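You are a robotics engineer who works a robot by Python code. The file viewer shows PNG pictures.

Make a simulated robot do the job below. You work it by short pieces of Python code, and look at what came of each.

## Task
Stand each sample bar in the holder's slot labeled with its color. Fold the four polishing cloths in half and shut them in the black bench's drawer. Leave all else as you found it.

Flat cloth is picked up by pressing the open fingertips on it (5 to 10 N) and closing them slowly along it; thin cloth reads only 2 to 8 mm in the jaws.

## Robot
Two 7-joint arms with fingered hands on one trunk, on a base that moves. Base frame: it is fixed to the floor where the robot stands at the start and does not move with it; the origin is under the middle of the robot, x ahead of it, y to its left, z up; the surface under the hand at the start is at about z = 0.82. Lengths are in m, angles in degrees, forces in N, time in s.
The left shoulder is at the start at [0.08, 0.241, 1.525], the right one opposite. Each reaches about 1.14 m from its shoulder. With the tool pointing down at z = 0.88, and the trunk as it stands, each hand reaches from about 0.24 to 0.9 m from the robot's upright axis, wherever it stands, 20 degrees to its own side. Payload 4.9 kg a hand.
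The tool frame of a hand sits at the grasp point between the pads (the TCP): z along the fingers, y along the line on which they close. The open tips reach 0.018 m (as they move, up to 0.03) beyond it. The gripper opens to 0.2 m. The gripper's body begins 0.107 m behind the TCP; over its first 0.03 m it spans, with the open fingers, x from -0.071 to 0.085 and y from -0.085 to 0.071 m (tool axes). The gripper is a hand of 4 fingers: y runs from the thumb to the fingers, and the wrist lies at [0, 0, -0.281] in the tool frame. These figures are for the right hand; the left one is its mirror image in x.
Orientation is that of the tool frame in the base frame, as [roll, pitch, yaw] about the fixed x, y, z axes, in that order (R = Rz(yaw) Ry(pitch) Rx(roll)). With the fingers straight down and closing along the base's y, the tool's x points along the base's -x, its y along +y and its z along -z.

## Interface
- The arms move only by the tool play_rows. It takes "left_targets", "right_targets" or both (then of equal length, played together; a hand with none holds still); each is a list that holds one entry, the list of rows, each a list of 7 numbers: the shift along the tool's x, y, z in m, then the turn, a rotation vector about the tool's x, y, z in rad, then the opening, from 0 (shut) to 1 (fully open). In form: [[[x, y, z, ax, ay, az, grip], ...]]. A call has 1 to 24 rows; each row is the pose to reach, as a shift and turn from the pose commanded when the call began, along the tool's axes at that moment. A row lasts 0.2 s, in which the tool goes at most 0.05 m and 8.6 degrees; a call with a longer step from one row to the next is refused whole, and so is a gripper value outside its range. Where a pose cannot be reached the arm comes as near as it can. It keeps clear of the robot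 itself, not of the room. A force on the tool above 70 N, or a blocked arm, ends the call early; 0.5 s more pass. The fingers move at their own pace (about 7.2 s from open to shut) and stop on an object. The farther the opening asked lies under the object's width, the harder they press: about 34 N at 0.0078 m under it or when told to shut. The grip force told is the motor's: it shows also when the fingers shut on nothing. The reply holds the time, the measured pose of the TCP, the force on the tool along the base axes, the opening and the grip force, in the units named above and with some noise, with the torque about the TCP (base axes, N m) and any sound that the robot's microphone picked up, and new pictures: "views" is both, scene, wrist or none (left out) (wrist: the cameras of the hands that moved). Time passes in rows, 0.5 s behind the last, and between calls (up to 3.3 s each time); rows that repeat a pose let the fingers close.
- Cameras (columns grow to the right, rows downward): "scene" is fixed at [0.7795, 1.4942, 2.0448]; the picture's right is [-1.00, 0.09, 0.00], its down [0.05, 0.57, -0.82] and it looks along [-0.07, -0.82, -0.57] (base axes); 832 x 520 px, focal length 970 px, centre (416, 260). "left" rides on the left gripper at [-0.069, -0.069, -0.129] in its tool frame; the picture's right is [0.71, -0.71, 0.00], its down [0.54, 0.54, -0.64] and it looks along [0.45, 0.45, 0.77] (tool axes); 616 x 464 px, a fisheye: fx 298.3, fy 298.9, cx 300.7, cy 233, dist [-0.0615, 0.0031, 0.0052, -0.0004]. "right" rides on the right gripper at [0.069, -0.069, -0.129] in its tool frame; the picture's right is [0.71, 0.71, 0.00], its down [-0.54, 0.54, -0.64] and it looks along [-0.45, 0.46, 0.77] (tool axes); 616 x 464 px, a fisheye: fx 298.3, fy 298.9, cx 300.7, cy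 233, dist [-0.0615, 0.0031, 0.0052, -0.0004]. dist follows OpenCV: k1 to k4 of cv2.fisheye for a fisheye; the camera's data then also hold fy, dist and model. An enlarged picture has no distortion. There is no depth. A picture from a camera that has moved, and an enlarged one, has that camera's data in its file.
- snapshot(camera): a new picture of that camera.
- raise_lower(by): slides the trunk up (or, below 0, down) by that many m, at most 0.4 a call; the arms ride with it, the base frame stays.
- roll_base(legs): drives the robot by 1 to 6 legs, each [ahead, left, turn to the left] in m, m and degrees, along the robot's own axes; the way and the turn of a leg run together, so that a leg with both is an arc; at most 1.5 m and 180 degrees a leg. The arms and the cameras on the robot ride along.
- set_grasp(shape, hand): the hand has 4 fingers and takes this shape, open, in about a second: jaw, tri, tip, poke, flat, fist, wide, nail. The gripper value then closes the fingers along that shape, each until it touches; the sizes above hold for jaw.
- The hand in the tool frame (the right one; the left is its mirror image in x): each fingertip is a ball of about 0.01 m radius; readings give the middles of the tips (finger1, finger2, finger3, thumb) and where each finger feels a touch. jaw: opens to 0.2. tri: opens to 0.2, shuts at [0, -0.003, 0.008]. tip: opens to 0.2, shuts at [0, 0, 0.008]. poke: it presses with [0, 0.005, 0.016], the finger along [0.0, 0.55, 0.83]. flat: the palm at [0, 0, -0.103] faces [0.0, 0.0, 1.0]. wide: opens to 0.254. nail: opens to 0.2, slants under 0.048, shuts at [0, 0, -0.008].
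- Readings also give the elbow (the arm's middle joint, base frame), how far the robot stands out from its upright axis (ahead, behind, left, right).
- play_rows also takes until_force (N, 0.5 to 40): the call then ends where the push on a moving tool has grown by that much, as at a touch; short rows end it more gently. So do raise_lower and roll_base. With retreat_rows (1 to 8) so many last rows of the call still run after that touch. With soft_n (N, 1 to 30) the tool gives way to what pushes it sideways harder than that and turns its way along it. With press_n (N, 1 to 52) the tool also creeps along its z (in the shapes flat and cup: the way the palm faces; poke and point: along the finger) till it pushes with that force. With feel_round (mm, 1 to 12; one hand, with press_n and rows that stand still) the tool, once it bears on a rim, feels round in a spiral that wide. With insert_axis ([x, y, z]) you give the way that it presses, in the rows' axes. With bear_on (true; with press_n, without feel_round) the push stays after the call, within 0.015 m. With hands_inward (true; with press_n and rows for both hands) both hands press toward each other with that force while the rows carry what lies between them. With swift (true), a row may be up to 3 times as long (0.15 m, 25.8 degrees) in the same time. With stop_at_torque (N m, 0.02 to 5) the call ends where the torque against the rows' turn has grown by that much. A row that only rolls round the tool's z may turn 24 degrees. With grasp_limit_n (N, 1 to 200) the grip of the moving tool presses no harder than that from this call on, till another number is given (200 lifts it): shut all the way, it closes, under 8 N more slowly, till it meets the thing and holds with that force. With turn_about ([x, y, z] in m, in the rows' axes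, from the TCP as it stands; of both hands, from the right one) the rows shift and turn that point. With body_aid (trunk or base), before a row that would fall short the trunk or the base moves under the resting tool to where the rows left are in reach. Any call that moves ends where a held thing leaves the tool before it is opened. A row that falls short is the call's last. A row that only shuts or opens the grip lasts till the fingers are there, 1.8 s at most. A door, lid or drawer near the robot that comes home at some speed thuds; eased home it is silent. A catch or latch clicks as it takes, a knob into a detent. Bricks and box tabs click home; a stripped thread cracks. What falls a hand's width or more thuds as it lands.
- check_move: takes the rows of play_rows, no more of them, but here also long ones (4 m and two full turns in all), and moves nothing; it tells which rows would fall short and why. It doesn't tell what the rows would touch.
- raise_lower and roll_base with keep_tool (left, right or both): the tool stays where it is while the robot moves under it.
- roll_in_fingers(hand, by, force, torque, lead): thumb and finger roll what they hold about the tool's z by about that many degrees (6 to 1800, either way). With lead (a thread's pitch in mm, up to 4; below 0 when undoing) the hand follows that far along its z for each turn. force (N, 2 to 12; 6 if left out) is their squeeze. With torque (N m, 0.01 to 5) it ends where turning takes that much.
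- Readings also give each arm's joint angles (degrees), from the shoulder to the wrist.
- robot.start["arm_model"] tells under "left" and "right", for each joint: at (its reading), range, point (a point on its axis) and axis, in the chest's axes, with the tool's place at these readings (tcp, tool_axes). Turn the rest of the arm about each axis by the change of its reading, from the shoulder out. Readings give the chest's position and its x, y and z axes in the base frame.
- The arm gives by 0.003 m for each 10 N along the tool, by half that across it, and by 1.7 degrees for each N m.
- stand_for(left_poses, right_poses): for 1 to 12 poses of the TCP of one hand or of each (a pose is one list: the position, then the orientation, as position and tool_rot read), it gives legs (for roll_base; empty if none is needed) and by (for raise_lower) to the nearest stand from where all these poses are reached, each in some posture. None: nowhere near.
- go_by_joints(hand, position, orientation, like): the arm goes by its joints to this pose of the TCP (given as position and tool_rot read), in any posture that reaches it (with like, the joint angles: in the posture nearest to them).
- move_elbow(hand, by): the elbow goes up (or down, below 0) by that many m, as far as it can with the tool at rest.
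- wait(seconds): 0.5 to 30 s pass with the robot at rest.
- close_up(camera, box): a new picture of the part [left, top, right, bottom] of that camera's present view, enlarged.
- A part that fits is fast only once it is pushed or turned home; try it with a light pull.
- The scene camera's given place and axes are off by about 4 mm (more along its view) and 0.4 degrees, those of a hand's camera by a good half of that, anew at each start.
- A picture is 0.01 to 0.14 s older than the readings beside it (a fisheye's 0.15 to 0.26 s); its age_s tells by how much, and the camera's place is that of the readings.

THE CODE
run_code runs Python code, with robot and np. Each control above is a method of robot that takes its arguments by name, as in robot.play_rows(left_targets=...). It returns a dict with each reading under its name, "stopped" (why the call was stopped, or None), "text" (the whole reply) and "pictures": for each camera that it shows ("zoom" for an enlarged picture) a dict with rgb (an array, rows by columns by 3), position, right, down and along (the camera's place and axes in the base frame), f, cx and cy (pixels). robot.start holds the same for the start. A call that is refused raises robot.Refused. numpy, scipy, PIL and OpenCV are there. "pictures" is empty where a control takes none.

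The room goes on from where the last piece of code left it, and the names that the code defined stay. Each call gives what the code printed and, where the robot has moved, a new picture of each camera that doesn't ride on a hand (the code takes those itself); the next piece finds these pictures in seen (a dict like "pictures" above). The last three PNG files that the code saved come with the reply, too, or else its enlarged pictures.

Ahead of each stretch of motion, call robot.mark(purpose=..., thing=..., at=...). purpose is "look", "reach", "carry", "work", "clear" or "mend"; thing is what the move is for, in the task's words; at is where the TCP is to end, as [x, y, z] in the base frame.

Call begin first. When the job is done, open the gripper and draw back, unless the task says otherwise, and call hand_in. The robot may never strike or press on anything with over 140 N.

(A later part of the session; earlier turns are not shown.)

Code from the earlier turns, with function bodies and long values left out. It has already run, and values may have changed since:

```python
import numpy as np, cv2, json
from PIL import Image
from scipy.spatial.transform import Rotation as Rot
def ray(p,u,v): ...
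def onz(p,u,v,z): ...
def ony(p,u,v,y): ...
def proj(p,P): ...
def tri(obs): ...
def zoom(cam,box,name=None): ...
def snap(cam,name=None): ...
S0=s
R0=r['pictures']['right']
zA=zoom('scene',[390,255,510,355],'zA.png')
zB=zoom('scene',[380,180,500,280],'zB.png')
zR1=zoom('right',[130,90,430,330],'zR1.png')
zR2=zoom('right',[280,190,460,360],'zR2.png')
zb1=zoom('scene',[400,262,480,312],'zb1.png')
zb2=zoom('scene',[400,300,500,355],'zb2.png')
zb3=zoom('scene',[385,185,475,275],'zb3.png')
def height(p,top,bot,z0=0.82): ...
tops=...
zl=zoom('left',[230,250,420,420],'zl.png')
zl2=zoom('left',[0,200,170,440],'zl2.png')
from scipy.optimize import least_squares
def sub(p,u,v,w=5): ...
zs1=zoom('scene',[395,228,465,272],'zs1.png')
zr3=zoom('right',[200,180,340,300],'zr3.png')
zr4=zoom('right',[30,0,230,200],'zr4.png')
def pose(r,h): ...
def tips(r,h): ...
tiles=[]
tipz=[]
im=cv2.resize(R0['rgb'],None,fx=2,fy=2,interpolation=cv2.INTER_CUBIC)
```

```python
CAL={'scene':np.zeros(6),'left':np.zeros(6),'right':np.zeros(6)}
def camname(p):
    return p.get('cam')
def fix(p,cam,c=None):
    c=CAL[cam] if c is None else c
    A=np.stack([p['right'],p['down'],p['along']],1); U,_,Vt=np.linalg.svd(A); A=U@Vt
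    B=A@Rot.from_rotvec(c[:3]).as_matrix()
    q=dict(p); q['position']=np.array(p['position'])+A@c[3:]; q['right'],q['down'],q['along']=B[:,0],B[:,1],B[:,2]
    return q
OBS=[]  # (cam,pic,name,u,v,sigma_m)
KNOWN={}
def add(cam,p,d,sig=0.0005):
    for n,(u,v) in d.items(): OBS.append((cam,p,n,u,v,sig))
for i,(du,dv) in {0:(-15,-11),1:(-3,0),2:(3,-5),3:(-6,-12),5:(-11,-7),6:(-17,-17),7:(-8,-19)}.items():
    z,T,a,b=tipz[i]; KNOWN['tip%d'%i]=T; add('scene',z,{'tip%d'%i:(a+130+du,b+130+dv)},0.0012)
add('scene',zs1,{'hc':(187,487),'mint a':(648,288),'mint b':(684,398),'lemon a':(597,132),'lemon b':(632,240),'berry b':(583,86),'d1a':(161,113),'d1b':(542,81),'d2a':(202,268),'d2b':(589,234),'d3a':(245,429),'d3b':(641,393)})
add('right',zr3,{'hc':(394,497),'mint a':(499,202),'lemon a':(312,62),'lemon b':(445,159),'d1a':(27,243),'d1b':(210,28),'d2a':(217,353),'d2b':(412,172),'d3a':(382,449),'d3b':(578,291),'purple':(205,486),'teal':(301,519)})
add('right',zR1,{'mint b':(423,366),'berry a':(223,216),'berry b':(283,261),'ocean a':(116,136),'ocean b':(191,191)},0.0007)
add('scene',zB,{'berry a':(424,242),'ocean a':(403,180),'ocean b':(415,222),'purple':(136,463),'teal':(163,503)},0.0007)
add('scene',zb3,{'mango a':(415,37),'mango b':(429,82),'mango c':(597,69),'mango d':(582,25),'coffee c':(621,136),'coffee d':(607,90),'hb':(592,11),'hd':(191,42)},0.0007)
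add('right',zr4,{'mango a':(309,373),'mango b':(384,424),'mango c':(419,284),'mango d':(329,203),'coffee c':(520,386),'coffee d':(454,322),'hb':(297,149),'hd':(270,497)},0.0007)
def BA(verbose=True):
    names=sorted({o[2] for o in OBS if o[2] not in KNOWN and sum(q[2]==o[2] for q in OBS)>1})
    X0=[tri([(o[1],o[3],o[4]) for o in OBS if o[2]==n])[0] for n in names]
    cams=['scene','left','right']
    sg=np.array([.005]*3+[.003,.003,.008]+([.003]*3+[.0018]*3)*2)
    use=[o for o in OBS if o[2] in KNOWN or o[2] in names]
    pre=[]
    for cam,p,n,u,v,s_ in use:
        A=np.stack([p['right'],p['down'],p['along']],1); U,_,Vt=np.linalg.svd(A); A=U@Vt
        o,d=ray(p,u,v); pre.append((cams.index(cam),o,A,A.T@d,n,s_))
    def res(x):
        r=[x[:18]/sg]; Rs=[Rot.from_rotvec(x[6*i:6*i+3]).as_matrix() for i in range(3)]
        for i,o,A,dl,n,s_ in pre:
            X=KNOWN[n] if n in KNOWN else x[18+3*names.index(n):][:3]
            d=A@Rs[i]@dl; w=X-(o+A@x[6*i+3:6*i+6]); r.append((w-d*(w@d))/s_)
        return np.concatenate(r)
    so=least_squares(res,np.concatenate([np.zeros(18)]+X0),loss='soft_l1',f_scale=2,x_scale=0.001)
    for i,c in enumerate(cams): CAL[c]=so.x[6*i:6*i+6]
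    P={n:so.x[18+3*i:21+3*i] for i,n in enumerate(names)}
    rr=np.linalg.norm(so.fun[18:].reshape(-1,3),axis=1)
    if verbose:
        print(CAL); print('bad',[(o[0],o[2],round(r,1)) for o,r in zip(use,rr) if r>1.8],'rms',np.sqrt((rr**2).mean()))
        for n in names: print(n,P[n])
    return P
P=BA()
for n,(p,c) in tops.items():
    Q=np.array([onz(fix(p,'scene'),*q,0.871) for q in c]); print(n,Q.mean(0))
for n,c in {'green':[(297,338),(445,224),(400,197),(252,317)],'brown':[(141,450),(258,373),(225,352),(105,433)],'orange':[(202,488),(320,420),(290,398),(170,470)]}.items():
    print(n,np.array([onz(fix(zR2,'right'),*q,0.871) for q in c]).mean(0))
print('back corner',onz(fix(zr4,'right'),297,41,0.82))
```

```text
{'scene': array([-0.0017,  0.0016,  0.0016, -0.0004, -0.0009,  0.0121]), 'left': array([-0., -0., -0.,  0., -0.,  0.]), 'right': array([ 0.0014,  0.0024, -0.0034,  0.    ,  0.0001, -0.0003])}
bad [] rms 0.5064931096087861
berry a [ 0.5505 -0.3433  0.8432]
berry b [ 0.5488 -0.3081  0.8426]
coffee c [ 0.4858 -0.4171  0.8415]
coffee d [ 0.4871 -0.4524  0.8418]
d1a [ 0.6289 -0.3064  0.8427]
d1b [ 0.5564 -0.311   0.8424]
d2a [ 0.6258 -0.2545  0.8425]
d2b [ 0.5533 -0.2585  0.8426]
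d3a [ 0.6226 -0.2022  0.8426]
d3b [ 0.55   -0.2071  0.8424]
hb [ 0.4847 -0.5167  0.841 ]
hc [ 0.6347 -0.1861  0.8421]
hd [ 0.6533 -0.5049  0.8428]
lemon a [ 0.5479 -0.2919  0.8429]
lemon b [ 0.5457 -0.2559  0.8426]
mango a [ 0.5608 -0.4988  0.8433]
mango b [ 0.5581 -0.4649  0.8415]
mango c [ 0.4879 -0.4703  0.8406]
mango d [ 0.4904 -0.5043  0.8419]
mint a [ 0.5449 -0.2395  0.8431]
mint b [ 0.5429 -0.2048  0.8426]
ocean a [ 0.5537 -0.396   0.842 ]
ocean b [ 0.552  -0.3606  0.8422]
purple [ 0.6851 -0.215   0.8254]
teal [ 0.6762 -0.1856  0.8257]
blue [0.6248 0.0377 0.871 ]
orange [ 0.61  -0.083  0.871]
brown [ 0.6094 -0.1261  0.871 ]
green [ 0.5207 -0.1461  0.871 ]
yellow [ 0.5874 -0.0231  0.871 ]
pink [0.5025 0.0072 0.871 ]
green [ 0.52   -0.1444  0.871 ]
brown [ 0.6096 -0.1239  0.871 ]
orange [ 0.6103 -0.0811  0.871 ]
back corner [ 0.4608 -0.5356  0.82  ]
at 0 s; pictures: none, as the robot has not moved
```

```python
from scipy.spatial.transform import Slerp
import re
def Rd(yaw): return Rot.from_euler('xyz',[180,0,yaw],degrees=True).as_matrix()
CMD={h:[*pose(robot.start,h),1.0] for h in('left','right')}
LAST=robot.start
def smoothpath(start,wps,r=0.025):
    # polyline with rounded corners; returns dense positions and fractional waypoint index
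    Ps=[np.array(start,float)]+[np.array(w,float) for w in wps]; pts=[Ps[0]];idx=[0.]
    def seg(a,b,ia,ib):
        for t in np.linspace(0,1,21)[1:]: pts.append(a+(b-a)*t); idx.append(ia+(ib-ia)*t)
    for i in range(1,len(Ps)):
        if i<len(Ps)-1:
            l0=np.linalg.norm(Ps[i]-Ps[i-1]);l1=np.linalg.norm(Ps[i+1]-Ps[i]); rr=r[i-1] if hasattr(r,'__len__') else r
            f0=min(rr/max(l0,1e-9),0.5);f1=min(rr/max(l1,1e-9),0.5)
            a=Ps[i]+(Ps[i-1]-Ps[i])*f0;b=Ps[i]+(Ps[i+1]-Ps[i])*f1
            seg(pts[-1],a,idx[-1],i-f0)
            for t in np.linspace(0,1,21)[1:]:
                pts.append((1-t)**2*a+2*t*(1-t)*Ps[i]+t*t*b); idx.append((1-t)**2*(i-f0)+2*t*(1-t)*i+t*t*(i+f1))
        else: seg(pts[-1],Ps[i],idx[-1],i)
    return np.array(pts),np.array(idx)
def plan(h,wps,n=None,r=0.025,v=0.03,ease=True):
    # wps: list of (pos,R or None,width or None) -> list of (pos,R,grip)
    p0,R0_,g0=CMD[h]; Rs=[R0_];gs=[g0]
    for w in wps:
        Rs.append(Rs[-1] if w[1] is None else w[1]); gs.append(gs[-1] if w[2] is None else w[2]/0.2)
    pts,idx=smoothpath(p0,[w[0] for w in wps],r)
    sl=Slerp(np.arange(len(Rs)),Rot.from_matrix(np.array(Rs))); Q=sl(np.clip(idx,0,len(Rs)-1))
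    ds=np.maximum(np.linalg.norm(np.diff(pts,axis=0),axis=1)/v,(Q[:-1].inv()*Q[1:]).magnitude()/np.radians(5.6))+1e-6
    S=np.concatenate([[0],np.cumsum(ds)])
    if n is None: n=int(min(24,max(3,np.ceil(S[-1])+1)))
    t=np.arange(1,n+1)/n
    if ease: t=0.4*t+0.6*(3*t**2-2*t**3)
    out=[]
    for q in t*S[-1]:
        i=np.interp(q,S,idx); out.append((np.array([np.interp(q,S,pts[:,k]) for k in range(3)]),sl(min(i,len(Rs)-1)).as_matrix(),gs[min(int(np.ceil(i-1e-9)),len(gs)-1)]))
    return out
def torows(h,tr):
    p0,R0_,_=CMD[h]
    return [[*map(float,R0_.T@(p-p0)),*map(float,Rot.from_matrix(R0_.T@R).as_rotvec()),float(np.clip(g,0,1))] for p,R,g in tr]
def show(r,hs=('left','right')):
    print('t',r.get('clock'),'stopped:',r['stopped'])
    for h in hs:
        if h+'_position' in r: print(h,r[h+'_position'],r[h+'_tool_rot'],'F',r[h+'_force'],'w',r[h+'_width'],'gf',r[h+'_gripper_force'],'elb',r.get(h+'_elbow'),'q',r.get(h+'_joint angles'))
    ex=[l for l in r['text'].split('\n') if not re.match(r'(clock|left_(position|tool_rot|force|ft_torque|width|gripper_force|shape|fingertips|joint angles|elbow)|right_(position|tool_rot|force|ft_torque|width|gripper_force|shape|fingertips|joint angles|elbow)|chest axes|trunk travel|chest position|robot x|stands out)',l)]
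    print(' | '.join(ex),'| base',r.get('robot x, y, heading'),'chest',r.get('chest position'),'out',r.get('stands out'))
def sync(r,hs=('left','right')):
    for h in hs: CMD[h][0],CMD[h][1]=pose(r,h)
def play(trs,quiet=False,**kw):
    global LAST
    r=robot.play_rows(**{h+'_targets':[torows(h,t)] for h,t in trs.items()},**kw); LAST=r
    for h,t in trs.items():
        CMD[h]=[t[-1][0].copy(),t[-1][1].copy(),t[-1][2]]
        if r['stopped'] or 'press_n' in kw or 'soft_n' in kw: sync(r,[h])
    if not quiet: show(r,list(trs))
    return r
def check(trs):
    print(robot.check_move(**{h+'_targets':[torows(h,t)] for h,t in trs.items()})['text'])
def hold(h,n,w=None):
    p,R,g=CMD[h]; return [(p,R,g if w is None else w/0.2)]*n
BARS={'green':(0.5203,-0.1450,11.3),'yellow':(0.5874,-0.0225,-3.2),'brown':(0.6095,-0.1250,8.0),'orange':(0.6101,-0.0820,7.6),'blue':(0.6248,0.0382,3.2),'pink':(0.5025,0.0078,88.0)}
trR=plan('right',[([0.5203,-0.1450,0.915],Rd(146.3),0.056)],n=22)
trR=[(p,R,0.28) for p,R,g in trR]+[(np.array([0.5203,-0.145,z]),Rd(146.3),0.28) for z in (0.908,0.902)]
trL=plan('left',[([0.46,0.20,0.96],Rd(160),None),([0.40,0.38,1.02],Rd(90),None)],n=24,r=0.05)
check({'left':trL,'right':trR})
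robot.mark(purpose='reach',thing='green sample bar',at=[0.5203,-0.145,0.868])
r=play({'left':trL,'right':trR})
print(r['right_fingertips'])
R1=snap('right','r.png'); L1=snap('left','l.png')
```

```text
left hand would fall short: row 20, 21, 22, 23, 24 (row 20: joint 1, 6 at its end (1 is at the shoulder); short by 0.01 m and 3.0 degrees; another posture of the arm reaches the last pose; with body_aid the robot looks for a place from which the rows are in reach)
left fingertips at the last pose, as now bent (base frame): [[0.399, 0.271, 1.012], [0.509, 0.381, 1.012], [0.399, 0.491, 1.012], [0.289, 0.381, 1.012]]
right fingertips at the last pose, as now bent (base frame): [[0.429, -0.084, 0.895], [0.58, -0.053, 0.895], [0.61, -0.204, 0.895], [0.458, -0.236, 0.895]]
t 5.4 stopped: None
left [0.41, 0.3467, 1.0077] [179.7, 0.0, 103.1] F [0.3, -0.7, -0.1] w 0.1999 gf 0.1 elb [0.182, 0.029, 1.1431] q [106.3, -33.2, -68.1, 133.7, -33.8, -115.3, -45.1]
right [0.5191, -0.1516, 0.9171] [179.8, 0.2, 148.2] F [-1.2, -1.5, -1.2] w 0.0559 gf 0.1 elb [0.119, -0.192, 1.081] q [-92.3, 5.6, 84.8, 111.9, -6.0, -111.9, -53.0]
left hand out of reach, approached as far as the arm can: row 20 (row 20: joint 1, 6 at its end (1 is at the shoulder); short by 0.01 m and 3.0 degrees) | left joints allow a turn about the tool's z of: [120.0, -210.0] | right joints allow a turn about the tool's z of: [50.0, -120.0] | base [0.0002, 0.0005, 0.1] chest [0.004, -0.0002, 1.5253] out [0.6, 0.3, 0.47, 0.32]
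[[0.0381, -0.0001, 0.0081], [0.0002, 0.0368, 0.0079], [-0.0387, 0.0002, 0.0073], [0.0002, -0.0376, 0.0081]]
at 5 s; pictures: scene, r.png, l.png
```

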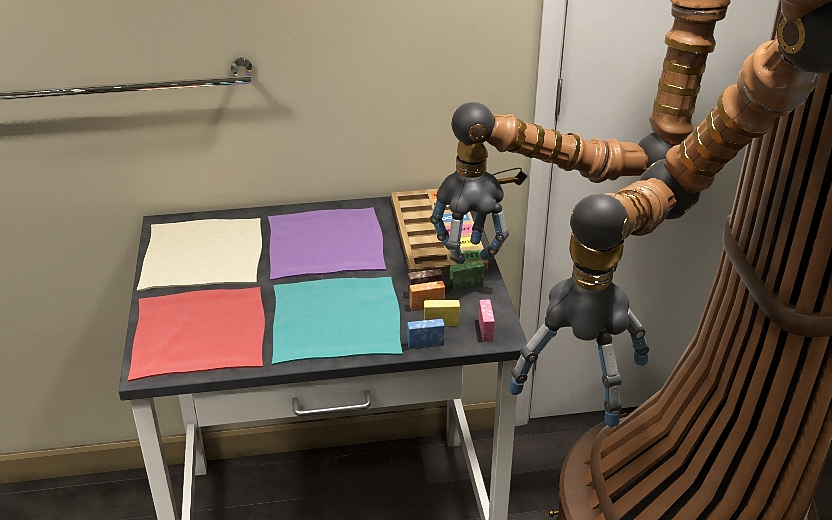

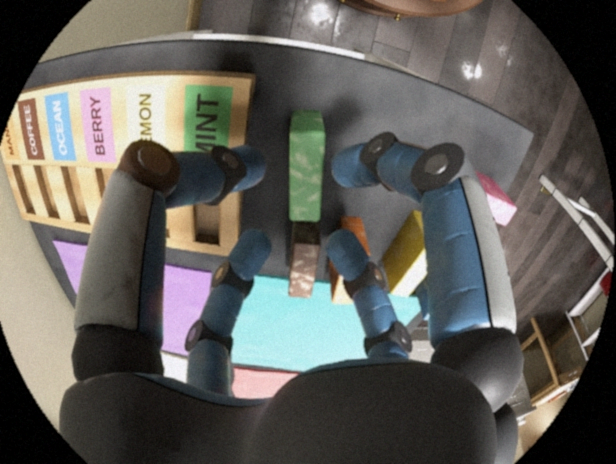

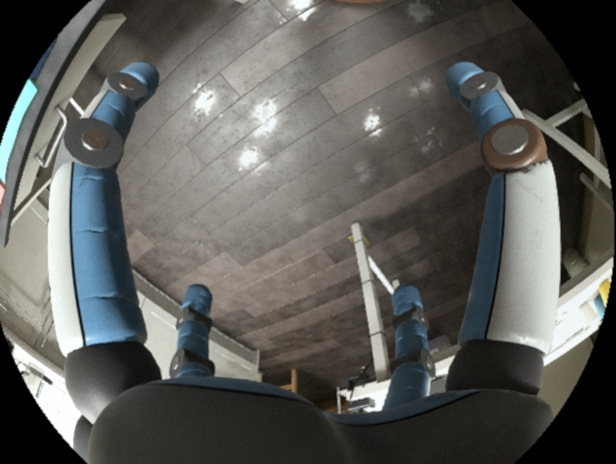

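```python
CMD['right']=[trR[19][0].copy(),trR[19][1].copy(),0.28]; sync(r,['left']); print(CMD['right'][0],Rot.from_matrix(CMD['right'][1]).as_euler('xyz',degrees=True))
def play(trs,quiet=False,force=False,**kw):
    global LAST
    rows={h+'_targets':[torows(h,t)] for h,t in trs.items()}
    if not force:
        c=robot.check_move(**rows)['text']
        if 'fall short' in c: raise RuntimeError(c)
    r=robot.play_rows(**rows,**kw); LAST=r
    for h,t in trs.items():
        CMD[h]=[t[-1][0].copy(),t[-1][1].copy(),t[-1][2]]
        if r['stopped'] or 'press_n' in kw or 'soft_n' in kw or 'out of reach' in r['text']: sync(r,[h])
    if not quiet: show(r,list(trs))
    return r
z1a=zoom('right',[230,90,390,310],'a.png')
z1b=zoom('right',[0,60,280,280],'b.png')
z1c=zoom('scene',[400,170,540,300],'c.png')
zLd=zoom('left',[0,0,150,260]); zLf=zoom('left',[280,190,480,420]); zLg=zoom('left',[100,230,320,420])
```

```text
[ 0.5197 -0.1525  0.916 ] [179.9986   0.0049 148.0014]
at 5 s; pictures: a.png, b.png, c.png
```

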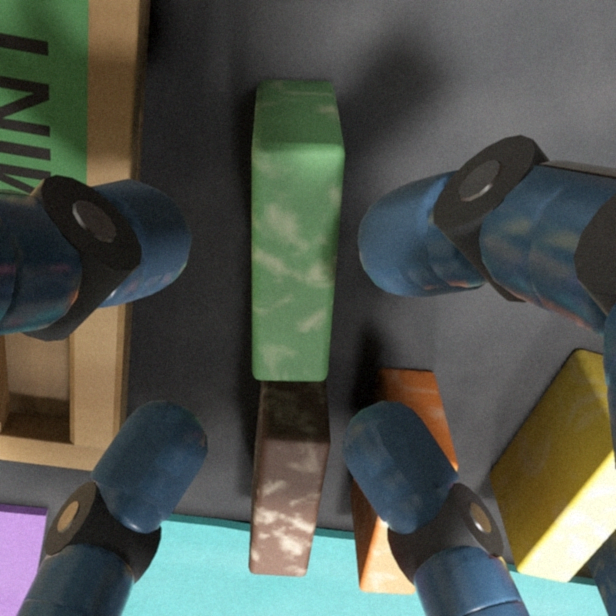

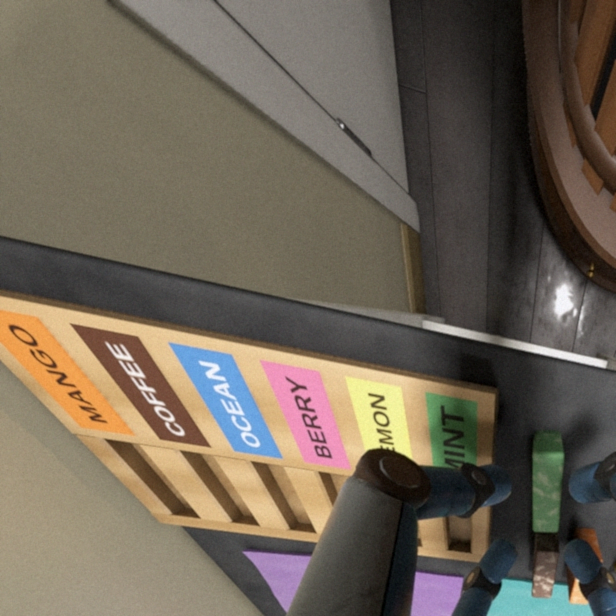

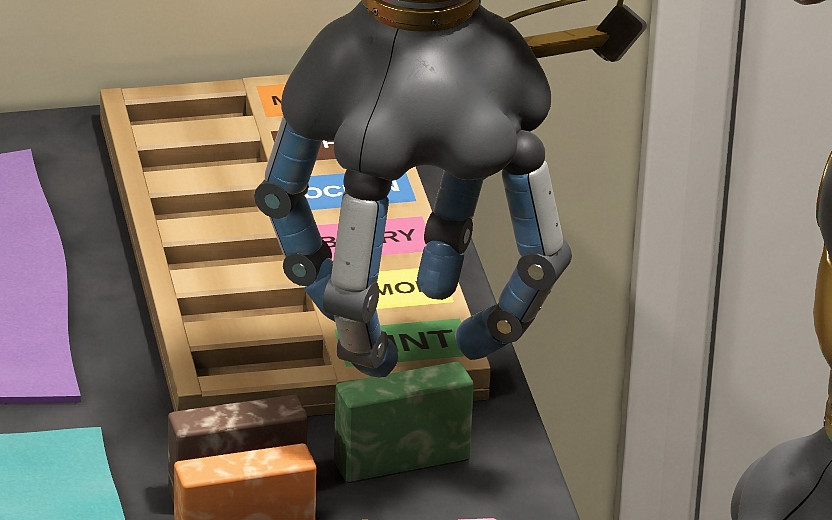

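```python
p,R=pose(r,'right')
def onplane(pic,u,v,P0,n):
    o,d=ray(pic,u,v); return o+d*((P0-o)@n)/(d@n)
for uv,off in [((505,326),0.011),((537,270),0.011),((526,150),0)]:
    X=onplane(fix(z1c,'scene'),*uv,p+R[:,1]*off,R[:,1]); print(R.T@(X-p))
for uv,off in [((301,268),0.011),((272,200),0.011)]:
    X=onplane(fix(z1c,'scene'),*uv,p+R[:,1]*off,R[:,1]); print(R.T@(X-p))
add('right',z1b,{'mint d':(426,393),'lemon d':(346,377),'berry d':(261,360),'ocean d':(169,343),'coffee d':(72,324),'coffee c':(130,337),'mango b':(134,434),'ocean b':(282,459),'ocean a':(235,451),'berry b':(351,467),'berry a':(306,461),'purple':(464,578),'hd':(160,521),'hf':(495,391)},0.0008)
add('right',zR1,{'mint d':(481,249),'lemon d':(405,179),'berry d':(314,91),'hf':(546,295)},0.0007)
add('right',z1a,{'purple':(47,513),'hc':(123,471)},0.0006)
add('scene',z1c,{'hf':(490,367),'hc':(176,397),'mint b':(360,365)} and {'hf':(490,367),'hc':(176,397)},0.0008)
OBS[:]=[o for o in OBS if not(o[2]=='lemon c')]
P=BA()
for n,c in {'green':[(254,380),(328,380),(344,146),(252,144)],'brown':[(249,575),(306,576),(328,445),(256,445)]}.items():
    Q=np.array([onz(fix(z1a,'right'),*q,0.871) for q in c]);print(n,Q.mean(0),Q)
print([onz(fix(z1a,'right'),*q,0.821) for q in [(257,82),(333,81)]])
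print('green top scene',np.array([onz(fix(z1c,'scene'),*q,0.871) for q in [(336,382),(464,361),(474,382),(346,404)]]))
print('wall/floor',[onz(fix(z1b,'right'),*q,0) for q in [(417,232),(426,313),(408,190),(393,30)]])
Image.fromarray(zLd['rgb']).save('a.png');Image.fromarray(zLf['rgb']).save('b.png');Image.fromarray(zLg['rgb']).save('c.png')
```

```text
[ 0.0583  0.011  -0.0113]
[ 0.0735  0.011  -0.0498]
[ 0.0596 -0.     -0.1101]
[-0.0557  0.011  -0.0124]
[-0.0729  0.011  -0.049 ]
{'scene': array([-0.0015,  0.0022, -0.0003, -0.0013, -0.0002,  0.0135]), 'left': array([ 0., -0., -0., -0.,  0., -0.]), 'right': array([-0.0016,  0.0029, -0.0057,  0.0021,  0.0025,  0.001 ])}
bad [('right', 'coffee c', np.float64(2.6)), ('right', 'hd', np.float64(2.2))] rms 0.8471884743308208
berry a [ 0.5507 -0.3395  0.8451]
berry b [ 0.5488 -0.3048  0.8446]
berry d [ 0.4819 -0.344   0.8443]
coffee c [ 0.4866 -0.4126  0.8456]
coffee d [ 0.4881 -0.4476  0.8444]
d1a [ 0.629  -0.3026  0.8449]
d1b [ 0.5566 -0.3074  0.8446]
d2a [ 0.6259 -0.2508  0.8447]
d2b [ 0.5535 -0.2552  0.8448]
d3a [ 0.6226 -0.1987  0.8448]
d3b [ 0.5502 -0.204   0.8445]
hb [ 0.4854 -0.511   0.8444]
hc [ 0.6348 -0.1824  0.844 ]
hd [ 0.6532 -0.5005  0.8444]
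hf [ 0.4657 -0.1943  0.8447]
lemon a [ 0.5482 -0.2884  0.8451]
lemon b [ 0.5459 -0.2525  0.8448]
lemon d [ 0.4789 -0.2923  0.8453]
mango a [ 0.5611 -0.4937  0.846 ]
mango b [ 0.5582 -0.4604  0.844 ]
mango c [ 0.4886 -0.4654  0.8435]
mango d [ 0.4912 -0.4989  0.8451]
mint a [ 0.5451 -0.2363  0.8452]
mint b [ 0.5431 -0.2017  0.8447]
mint d [ 0.4753 -0.2405  0.846 ]
ocean a [ 0.5542 -0.3918  0.8445]
ocean b [ 0.5524 -0.3568  0.8448]
purple [ 0.6849 -0.2115  0.8277]
teal [ 0.6761 -0.182   0.828 ]
green [ 0.5218 -0.1434  0.871 ] [[ 0.5586 -0.1464  0.871 ]
 [ 0.5535 -0.125   0.871 ]
 [ 0.4853 -0.1405  0.871 ]
 [ 0.4899 -0.1617  0.871 ]]
brown [ 0.6146 -0.1235  0.871 ] [[ 0.65   -0.1285  0.871 ]
 [ 0.6456 -0.1075  0.871 ]
 [ 0.5788 -0.1178  0.871 ]
 [ 0.5841 -0.1402  0.871 ]]
[array([ 0.4907, -0.1614,  0.821 ]), array([ 0.4854, -0.1403,  0.821 ])]
green top scene [[ 0.5551 -0.1509  0.871 ]
 [ 0.486  -0.1638  0.871 ]
 [ 0.4836 -0.1444  0.871 ]
 [ 0.5523 -0.1309  0.871 ]]
wall/floor [array([ 0.3126, -0.5383,  0.    ]), array([ 0.4734, -0.524 ,  0.    ]), array([ 0.2475, -0.5549,  0.    ]), array([ 0.0524, -0.5647,  0.    ])]
at 5 s; pictures: a.png, b.png, c.png
```

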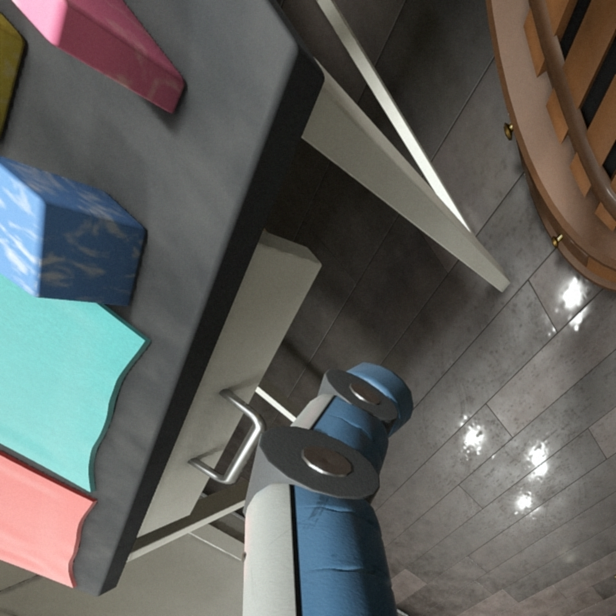

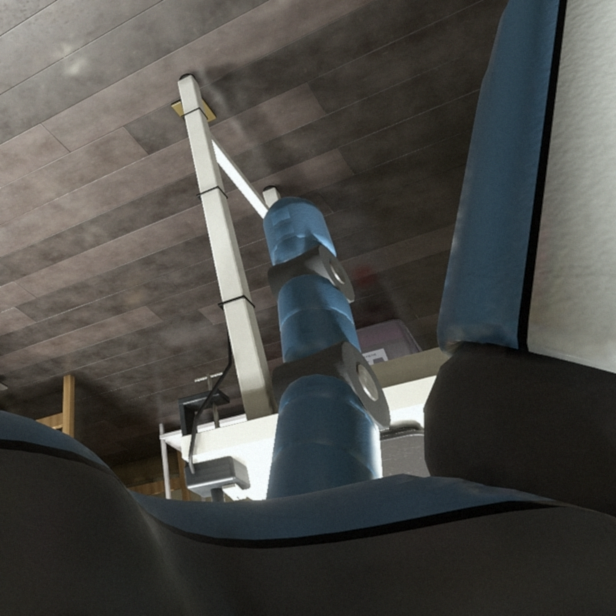

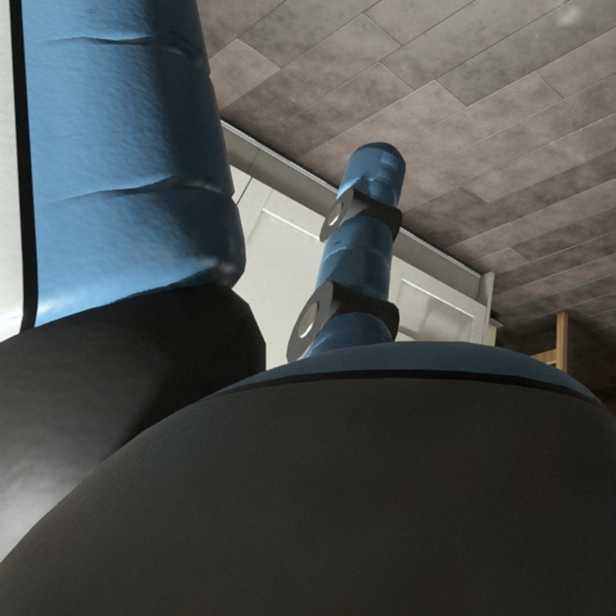

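```python
robot.mark(purpose='reach',thing='green sample bar',at=[0.520,-0.1438,0.873])
tr=plan('right',[([0.520,-0.1438,0.898],Rd(146.5),None),([0.520,-0.1438,0.873],None,None)],n=6,r=0.01)
r=play({'right':tr})
r=play({'right':hold('right',2,0.0)},grasp_limit_n=12)
print(r['right_fingertips']); print(r['text'])
z2a=zoom('right',[230,120,390,330],'a.png')
z2c=zoom('scene',[420,225,510,300],'c.png')
```

```text
t 7.1 stopped: None
right [0.5193, -0.1425, 0.8742] [-180.0, 0.0, 146.7] F [-0.9, -0.1, 0.5] w 0.0559 gf 0.2 elb [0.111, -0.187, 1.08] q [-101.8, 6.4, 94.3, 106.8, -6.6, -106.1, -51.1]
right joints allow a turn about the tool's z of: [50.0, -140.0] | base [0.0002, 0.0005, 0.1] chest [0.004, 0.0003, 1.5249] out [0.6, 0.3, 0.47, 0.33]
t 8.8 stopped: None
right [0.5192, -0.1423, 0.8735] [-180.0, 0.0, 146.7] F [-0.7, 0.0, 0.2] w 0.0349 gf 11.9 elb [0.111, -0.187, 1.08] q [-102.1, 6.4, 94.6, 106.8, -6.7, -106.0, -51.1]
left_mean force: [0.19, -1.39, 0.04] | right_mean force: [-0.83, -0.35, 0.67] | right_touch: [[0.02, -0.0039, 0.007], [-0.0032, 0.0191, 0.0071], [-0.0194, 0.0028, 0.0066], [0.0049, -0.0197, 0.0066]] | right joints allow a turn about the tool's z of: [50.0, -140.0] | base [0.0002, 0.0005, 0.1] chest [0.0041, 0.0001, 1.5249] out [0.59, 0.3, 0.47, 0.33]
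[[0.0258, 0.0016, 0.007], [0.0013, 0.0242, 0.0066], [-0.024, -0.0022, 0.0073], [0.0001, -0.0254, 0.0073]]
clock: 8.8
left_position: [0.41, 0.3468, 1.0073]
left_tool_rot: [179.7, 0.0, 103.1]
left_force: [0.2, -1.2, 0.1]
left_mean force: [0.19, -1.39, 0.04]
left_ft_torque: [0.28, 0.07, 0.07]
left_width: 0.1999
left_gripper_force: 0.0
left_shape: jaw
left_fingertips: [[-0.1096, 0.0, 0.0087], [0.0, 0.1098, 0.0073], [0.1098, -0.0004, 0.0068], [-0.0002, -0.1105, 0.0083]]
left_joint angles: [106.3, -33.2, -68.1, 133.7, -33.9, -115.3, -45.1]
left_elbow: [0.182, 0.029, 1.142]
right_position: [0.5192, -0.1423, 0.8735]
right_tool_rot: [-180.0, 0.0, 146.7]
right_force: [-0.7, 0.0, 0.2]
right_mean force: [-0.83, -0.35, 0.67]
right_ft_torque: [0.01, -0.08, -0.08]
right_width: 0.0349
right_gripper_force: 11.9
right_shape: jaw
right_fingertips: [[0.0258, 0.0016, 0.007], [0.0013, 0.0242, 0.0066], [-0.024, -0.0022, 0.0073], [0.0001, -0.0254, 0.0073]]
right_touch: [[0.02, -0.0039, 0.007], [-0.0032, 0.0191, 0.0071], [-0.0194, 0.0028, 0.0066], [0.0049, -0.0197, 0.0066]]
right_joint angles: [-102.1, 6.4, 94.6, 106.8, -6.7, -106.0, -51.1]
right_elbow: [0.111, -0.187, 1.08]
right joints allow a turn about the tool's z of: [50.0, -140.0]
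trunk travel left (down, up): [-0.543, 0.297]
robot x, y, heading: [0.0002, 0.0005, 0.1]
stands out: [0.59, 0.3, 0.47, 0.33]
chest position: [0.0041, 0.0001, 1.5249]
chest axes: [[1.0, 0.0, -0.0027], [0.0, 1.0, 0.0], [0.0027, 0.0, 1.0]]
at 9 s; pictures: scene, a.png, c.png
```

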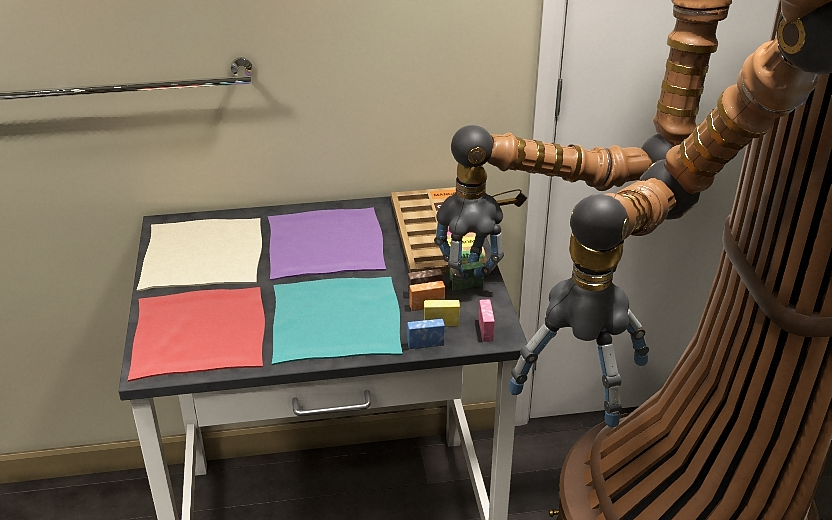

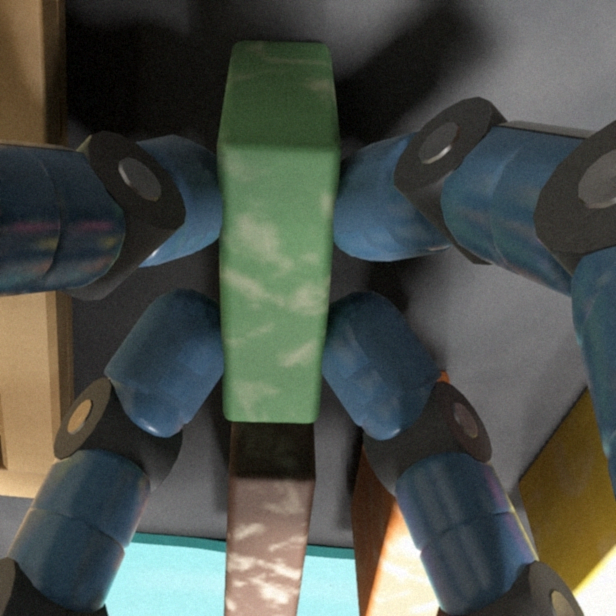

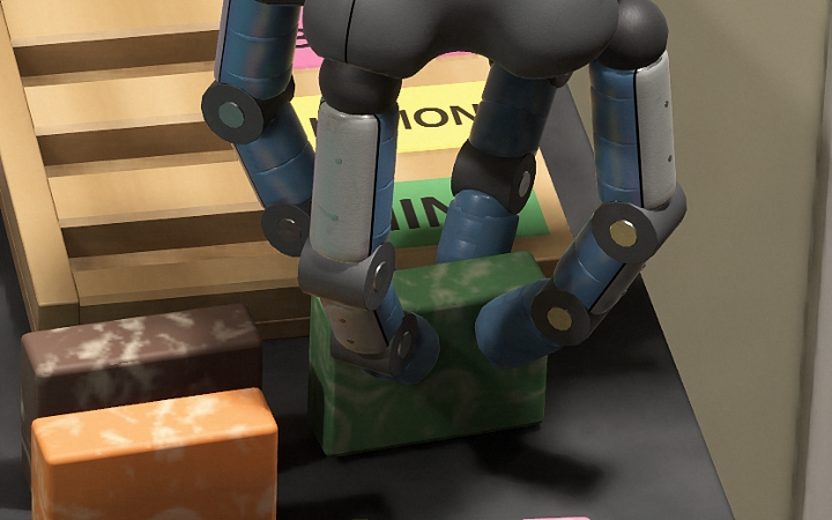

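```python
p,R=pose(r,'right')
for zt in (0.871,0.8735):
    Q=np.array([onz(fix(z2a,'right'),*q,zt) for q in [(222,421),(319,423),(340,147),(218,143)]]); e1=(Q[0]+Q[1]-Q[2]-Q[3])/2
    print(zt,Q.mean(0),np.linalg.norm(e1),np.degrees(np.arctan2(e1[1],e1[0])),np.linalg.norm(Q[0]-Q[1]),np.linalg.norm(Q[2]-Q[3]))
print(tri([(fix(z2a,'right'),218,143),(fix(z2c,'scene'),533,251)]))
print(tri([(fix(z2a,'right'),331,41),(fix(z2c,'scene'),547,426)]))
SL={n:np.array([0.5873,-0.2163])+i*np.array([0.00323,-0.0519]) for i,n in enumerate(['green','yellow','pink','blue','brown','orange'])}
HA=3.6
robot.mark(purpose='carry',thing='green sample bar',at=[*SL['green'],0.878])
tr=plan('right',[([0.520,-0.1438,0.914],None,None),([0.545,-0.195,0.916],Rd(135+HA+2),None),([*SL['green'],0.914],Rd(135+HA),None),([*SL['green'],0.902],None,None)],n=12,r=[0.012,0.03,0.008])
r=play({'right':tr})
z3a=zoom('right',[230,120,390,330],'a.png')
z3c=zoom('scene',[395,220,475,275],'c.png')
```

```text
0.871 [ 0.5245 -0.1388  0.871 ] 0.07141384685314647 10.303498501011575 0.022941292675963385 0.021864076341022606
0.8735 [ 0.5226 -0.1392  0.8735] 0.07005622044229189 10.303498501011564 0.02250516290269854 0.021448425192155736
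(array([ 0.4884, -0.1557,  0.8749]), [0.0009, 0.0009])
(array([ 0.4849, -0.1341,  0.8247]), [0.0004, 0.0004])
t 11.6 stopped: None
right [0.5856, -0.2152, 0.9031] [-179.8, 0.3, 138.5] F [0.0, 0.2, -0.9] w 0.0338 gf 11.7 elb [0.186, -0.114, 1.108] q [-64.0, 19.7, 75.3, 101.9, -20.1, -105.9, -64.7]
right_touch: [[0.0201, -0.0029, 0.0071], [-0.0041, 0.019, 0.0073], [-0.0193, 0.0046, 0.0073], [0.0054, -0.0204, 0.0073]] | right joints allow a turn about the tool's z of: [10.0, -120.0] | base [0.0002, 0.0005, 0.1] chest [0.0046, -0.0001, 1.5253] out [0.66, 0.3, 0.47, 0.35]
at 12 s; pictures: scene, a.png, c.png
```

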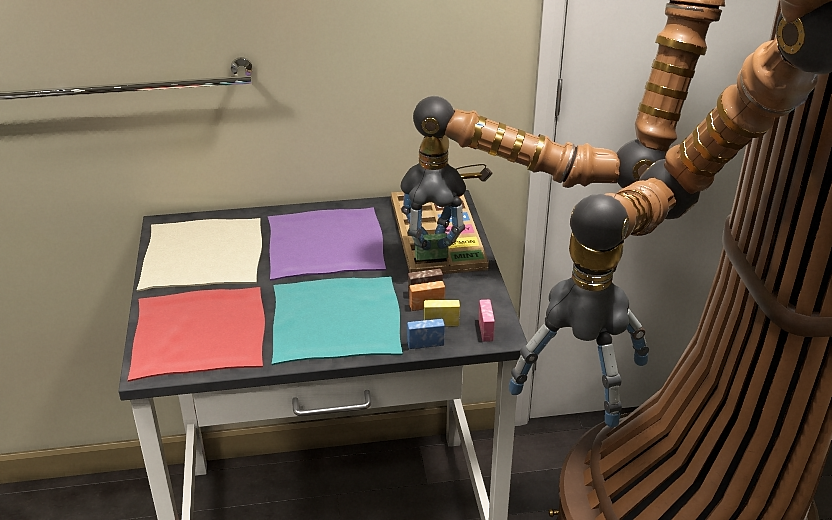

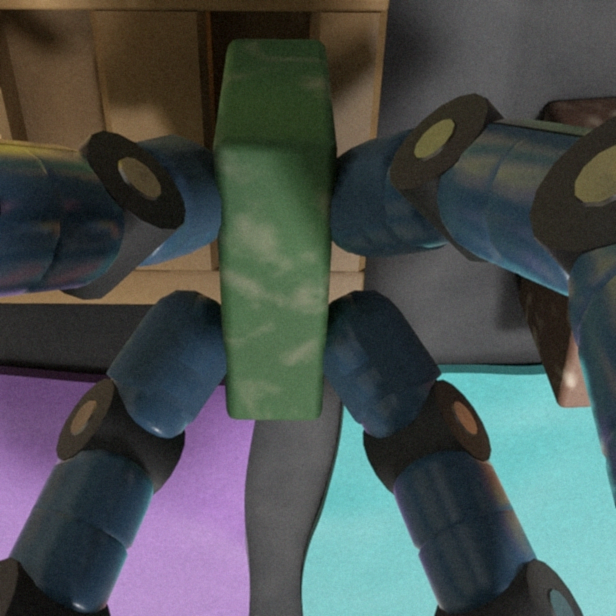

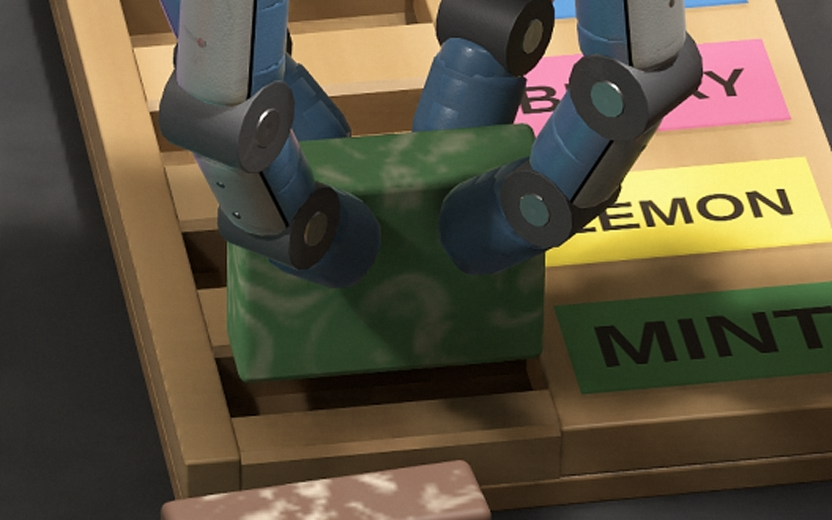

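```python
U=np.array([np.cos(np.radians(HA)),np.sin(np.radians(HA)),0]);V=np.array([-U[1],U[0],0])
def uv_(P): return np.array([P@U,P@V,P[2]])
zb=0.8235+(0.9031-0.8735)
sc=fix(z3c,'scene')
print('scene bar',[uv_(onz(sc,*q,zb)) for q in [(239,381),(543,357)]],'slot',[uv_(onz(sc,*q,0.8447)) for q in [(232,418),(550,391)]])
z3b=zoom('right',[265,105,345,165],'b.png')
print(robot.wait.__doc__ if False else '')
g=lambda im,gam=0.55:(255*(im/255.)**gam).astype(np.uint8)
Image.fromarray(g(z3b['rgb'])).save('b.png')
z3d=zoom('scene',[408,245,458,276]);Image.fromarray(g(z3d['rgb'])).save('c.png')
print(uv_(pose(r,'right')[0]),uv_(np.array([*SL['green'],0])))
```

```text
scene bar [array([ 0.6069, -0.2401,  0.8531]), array([ 0.5376, -0.2389,  0.8531])] slot [array([ 0.6089, -0.2378,  0.8447]), array([ 0.5361, -0.2373,  0.8447])]

[ 0.5709 -0.2515  0.9031] [ 0.5726 -0.2528  0.    ]
at 12 s; pictures: b.png, c.png
```

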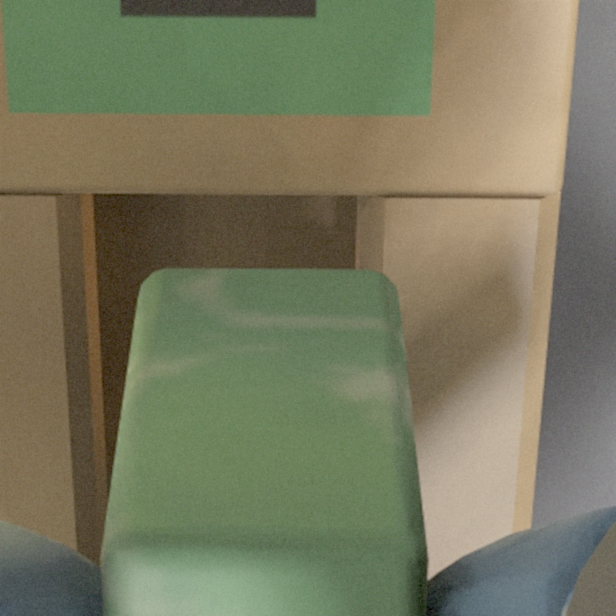

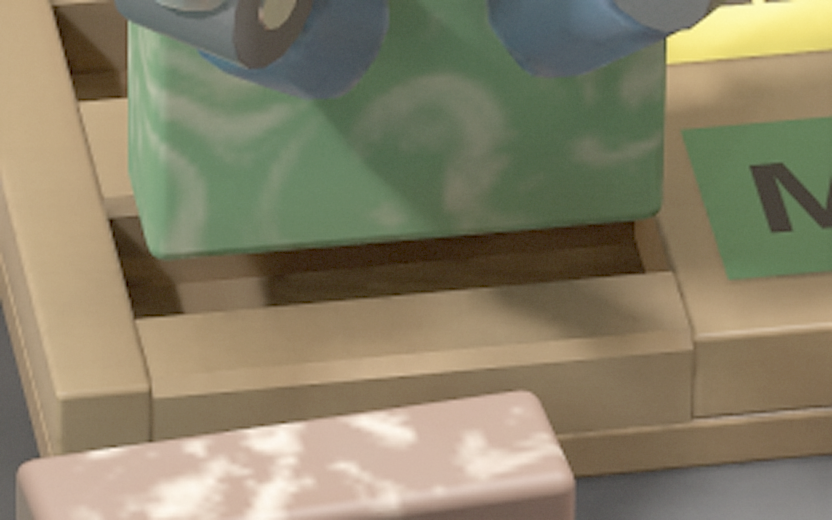

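```python
hc=fix(z3b,'right')
print('slot',[uv_(onz(hc,*q,0.8447)) for q in [(56,194),(385,196)]],'inner',[uv_(onz(hc,*q,0.842)) for q in [(80,194),(357,196)]])
for zb in (0.852,0.8545): print('bar',[uv_(onz(hc,*q,zb)) for q in [(141,268),(398,270)]])
print('bar top',[uv_(onz(hc,*q,0.9035)) for q in [(101,560),(428,560)]])
hc=fix(z3a,'right')
print('far top',[uv_(onz(hc,*q,0.9035)) for q in [(227,418),(322,419)]])
sc=fix(z3d,'scene')
print('scene bar',[uv_(onz(sc,*q,0.8531)) for q in [(150,259),(662,215)]],'slot',[uv_(onz(sc,*q,0.8447)) for q in [(135,320),(671,271)]])
print('holder bottom',uv_(ony(sc,697,462,onz(sc,694,341,0.8447)[1])))
```

```text
slot [array([ 0.536 , -0.2676,  0.8447]), array([ 0.5361, -0.2391,  0.8447])] inner [array([ 0.5369, -0.2658,  0.842 ]), array([ 0.537 , -0.2415,  0.842 ])]
bar [array([ 0.5398, -0.26  ,  0.852 ]), array([ 0.5398, -0.2381,  0.852 ])]
bar [array([ 0.5389, -0.2598,  0.8545]), array([ 0.5389, -0.2383,  0.8545])]
bar top [array([ 0.5406, -0.26  ,  0.9035]), array([ 0.5405, -0.2382,  0.9035])]
far top [array([ 0.6082, -0.2601,  0.9035]), array([ 0.6084, -0.2382,  0.9035])]
scene bar [array([ 0.6068, -0.2396,  0.8531]), array([ 0.5376, -0.2392,  0.8531])] slot [array([ 0.6091, -0.2377,  0.8447]), array([ 0.5365, -0.238 ,  0.8447])]
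holder bottom [ 0.5356 -0.2215  0.8248]
at 12 s; pictures: none, as the robot has not moved
```

```python
def W(u,v,z): return U*u+V*v+np.array([0,0,z])
sync(r,['right'])
tr=[(W(0.5707,-0.2548,0.9015),Rd(138.6),0),(W(0.5707,-0.2557,0.899),Rd(138.6),0)]+[(W(0.5707,-0.2557,z),Rd(138.6),0) for z in (0.896,0.893,0.889,0.885,0.881,0.878,0.876,0.874)]
r=play({'right':tr},until_force=5)
print(uv_(pose(r,'right')[0]))
z4a=zoom('right',[230,120,390,330],'a.png')
z4c=zoom('scene',[395,220,475,275],'c.png')
```

```text
t 13.9 stopped: stopped in row 9 (right hand): the force on the tool changed by as much as was asked; the commanded pose now lies on the row's line, as far along as the tool got
right [0.586, -0.2185, 0.8801] [179.8, -0.1, 138.5] F [-0.2, -0.5, 0.8] w 0.0349 gf 12.3 elb [0.183, -0.122, 1.105] q [-63.9, 18.6, 75.8, 99.4, -18.3, -103.3, -64.1]
right_touch: [[0.0196, -0.0036, 0.0068], [-0.004, 0.0203, 0.0076], [-0.019, 0.004, 0.007], [0.0041, -0.0198, 0.0071]] | right joints allow a turn about the tool's z of: [20.0, -120.0] | stopped in row 9 (right hand): the force on the tool changed by as much as was asked; the commanded pose now lies on the row's line, as far along as the tool got | base [0.0002, 0.0005, 0.1] chest [0.0047, 0.0, 1.5252] out [0.66, 0.3, 0.47, 0.35]
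[ 0.5711 -0.2549  0.8801]
at 14 s; pictures: scene, a.png, c.png
```

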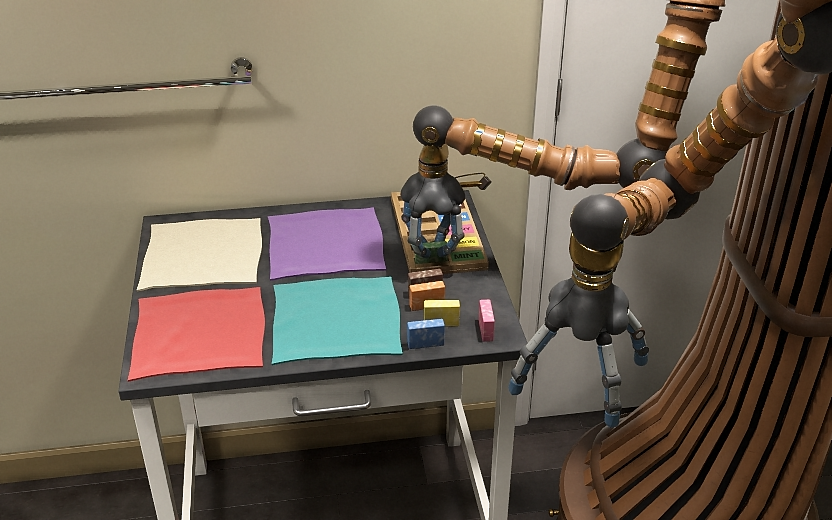

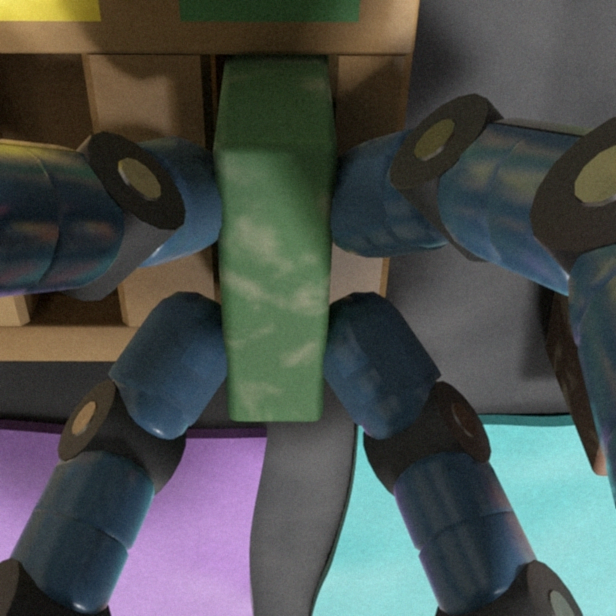

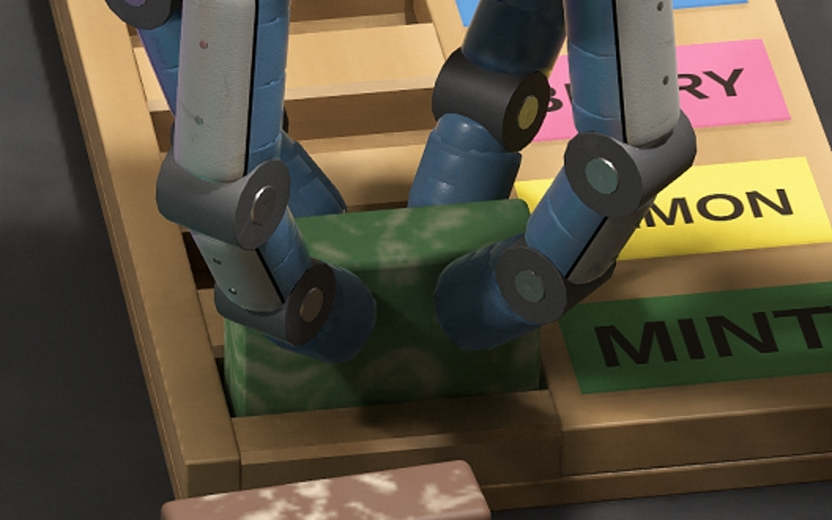

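```python
robot.mark(purpose='clear',thing='green sample bar',at=[0.586,-0.2185,0.91])
r=play({'right':hold('right',1,0.048)},quiet=True)
robot.mark(purpose='reach',thing='yellow sample bar',at=[0.5874,-0.023,0.875])
p=CMD['right'][0]
tr=plan('right',[([p[0],p[1],0.918],None,None),([0.5874,-0.023,0.918],Rd(131.8),None),([0.5874,-0.023,0.896],None,None)],n=13,r=0.016)
r=play({'right':tr})
za=zoom('right',[230,120,390,330],'a.png')
zc=zoom('scene',[395,220,475,275],'c.png')
```

```text
t 18.9 stopped: None
right [0.5875, -0.0237, 0.8963] [-179.7, -0.2, 132.1] F [-0.5, -0.9, 1.1] w 0.047 gf 0.2 elb [0.1839, -0.103, 1.111] q [-63.9, 19.0, 51.8, 93.5, -15.4, -105.2, -32.5]
right joints allow a turn about the tool's z of: [0.0, -150.0] | base [0.0002, 0.0005, 0.1] chest [0.0046, 0.0007, 1.5249] out [0.66, 0.3, 0.47, 0.34]
at 19 s; pictures: scene, a.png, c.png
```

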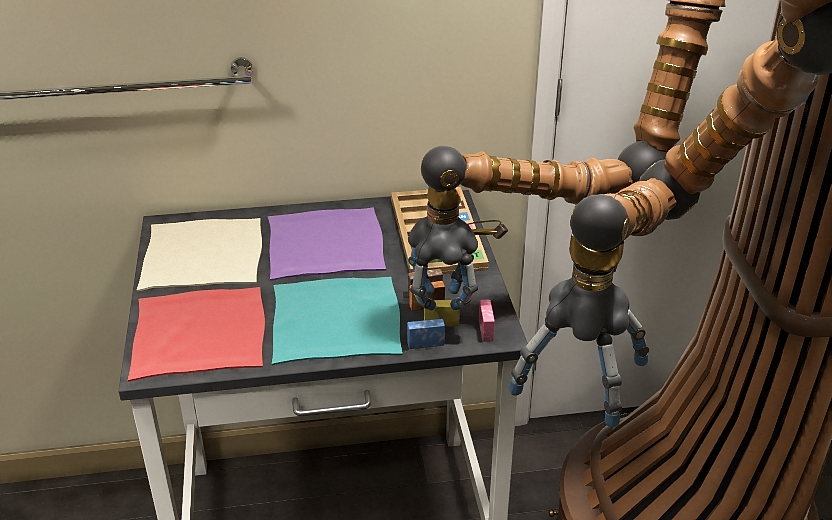

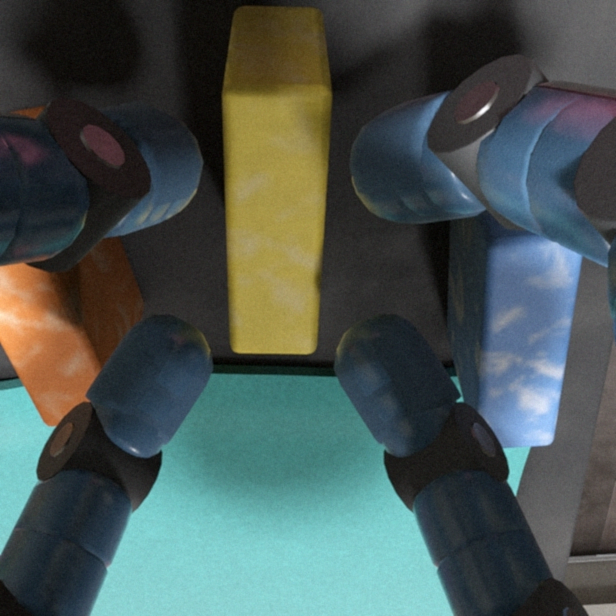

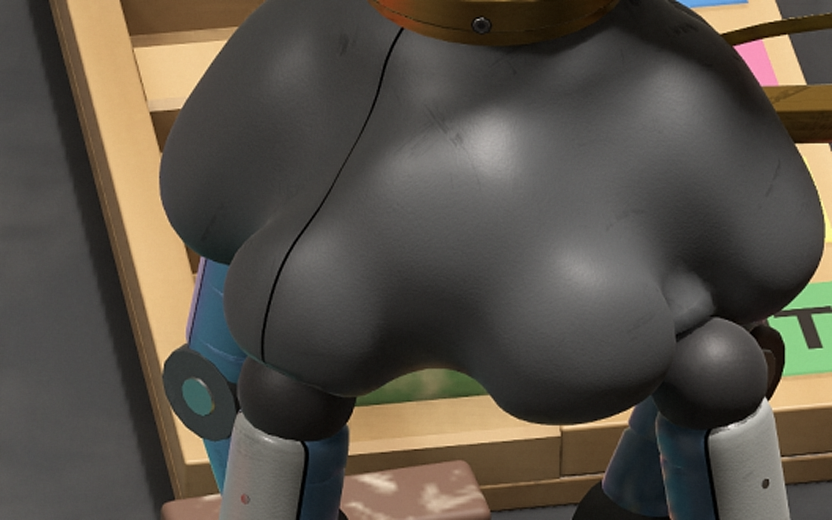

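```python
def barfit(pic,c,zt,r):
    Q=np.array([onz(fix(pic,'right'),*q,zt) for q in c]); e1=(Q[0]+Q[1]-Q[2]-Q[3])/2; L=np.linalg.norm(e1); e1/=L; e2=np.array([-e1[1],e1[0],0])
    C=Q.mean(0); d=C-pose(r,'right')[0]
    print('centre',C,'L',round(L,4),'ang',np.degrees(np.arctan2(e1[1],e1[0])).round(1),'along',(d@e1).round(4),'across',(d@e2).round(4))
    return C-0.0024*e2-0.0036*e1,np.degrees(np.arctan2(e1[1],e1[0]))
T,a=barfit(za,[(231,353),(317,354),(332,90),(222,90)],0.8735,r); print(T,a)
```

```text
centre [ 0.5907 -0.0213  0.8735] L 0.069 ang -3.4 along 0.003 across 0.0025
[ 0.5869 -0.0235  0.8735] -3.3723739591299418
at 19 s; pictures: none, as the robot has not moved
```

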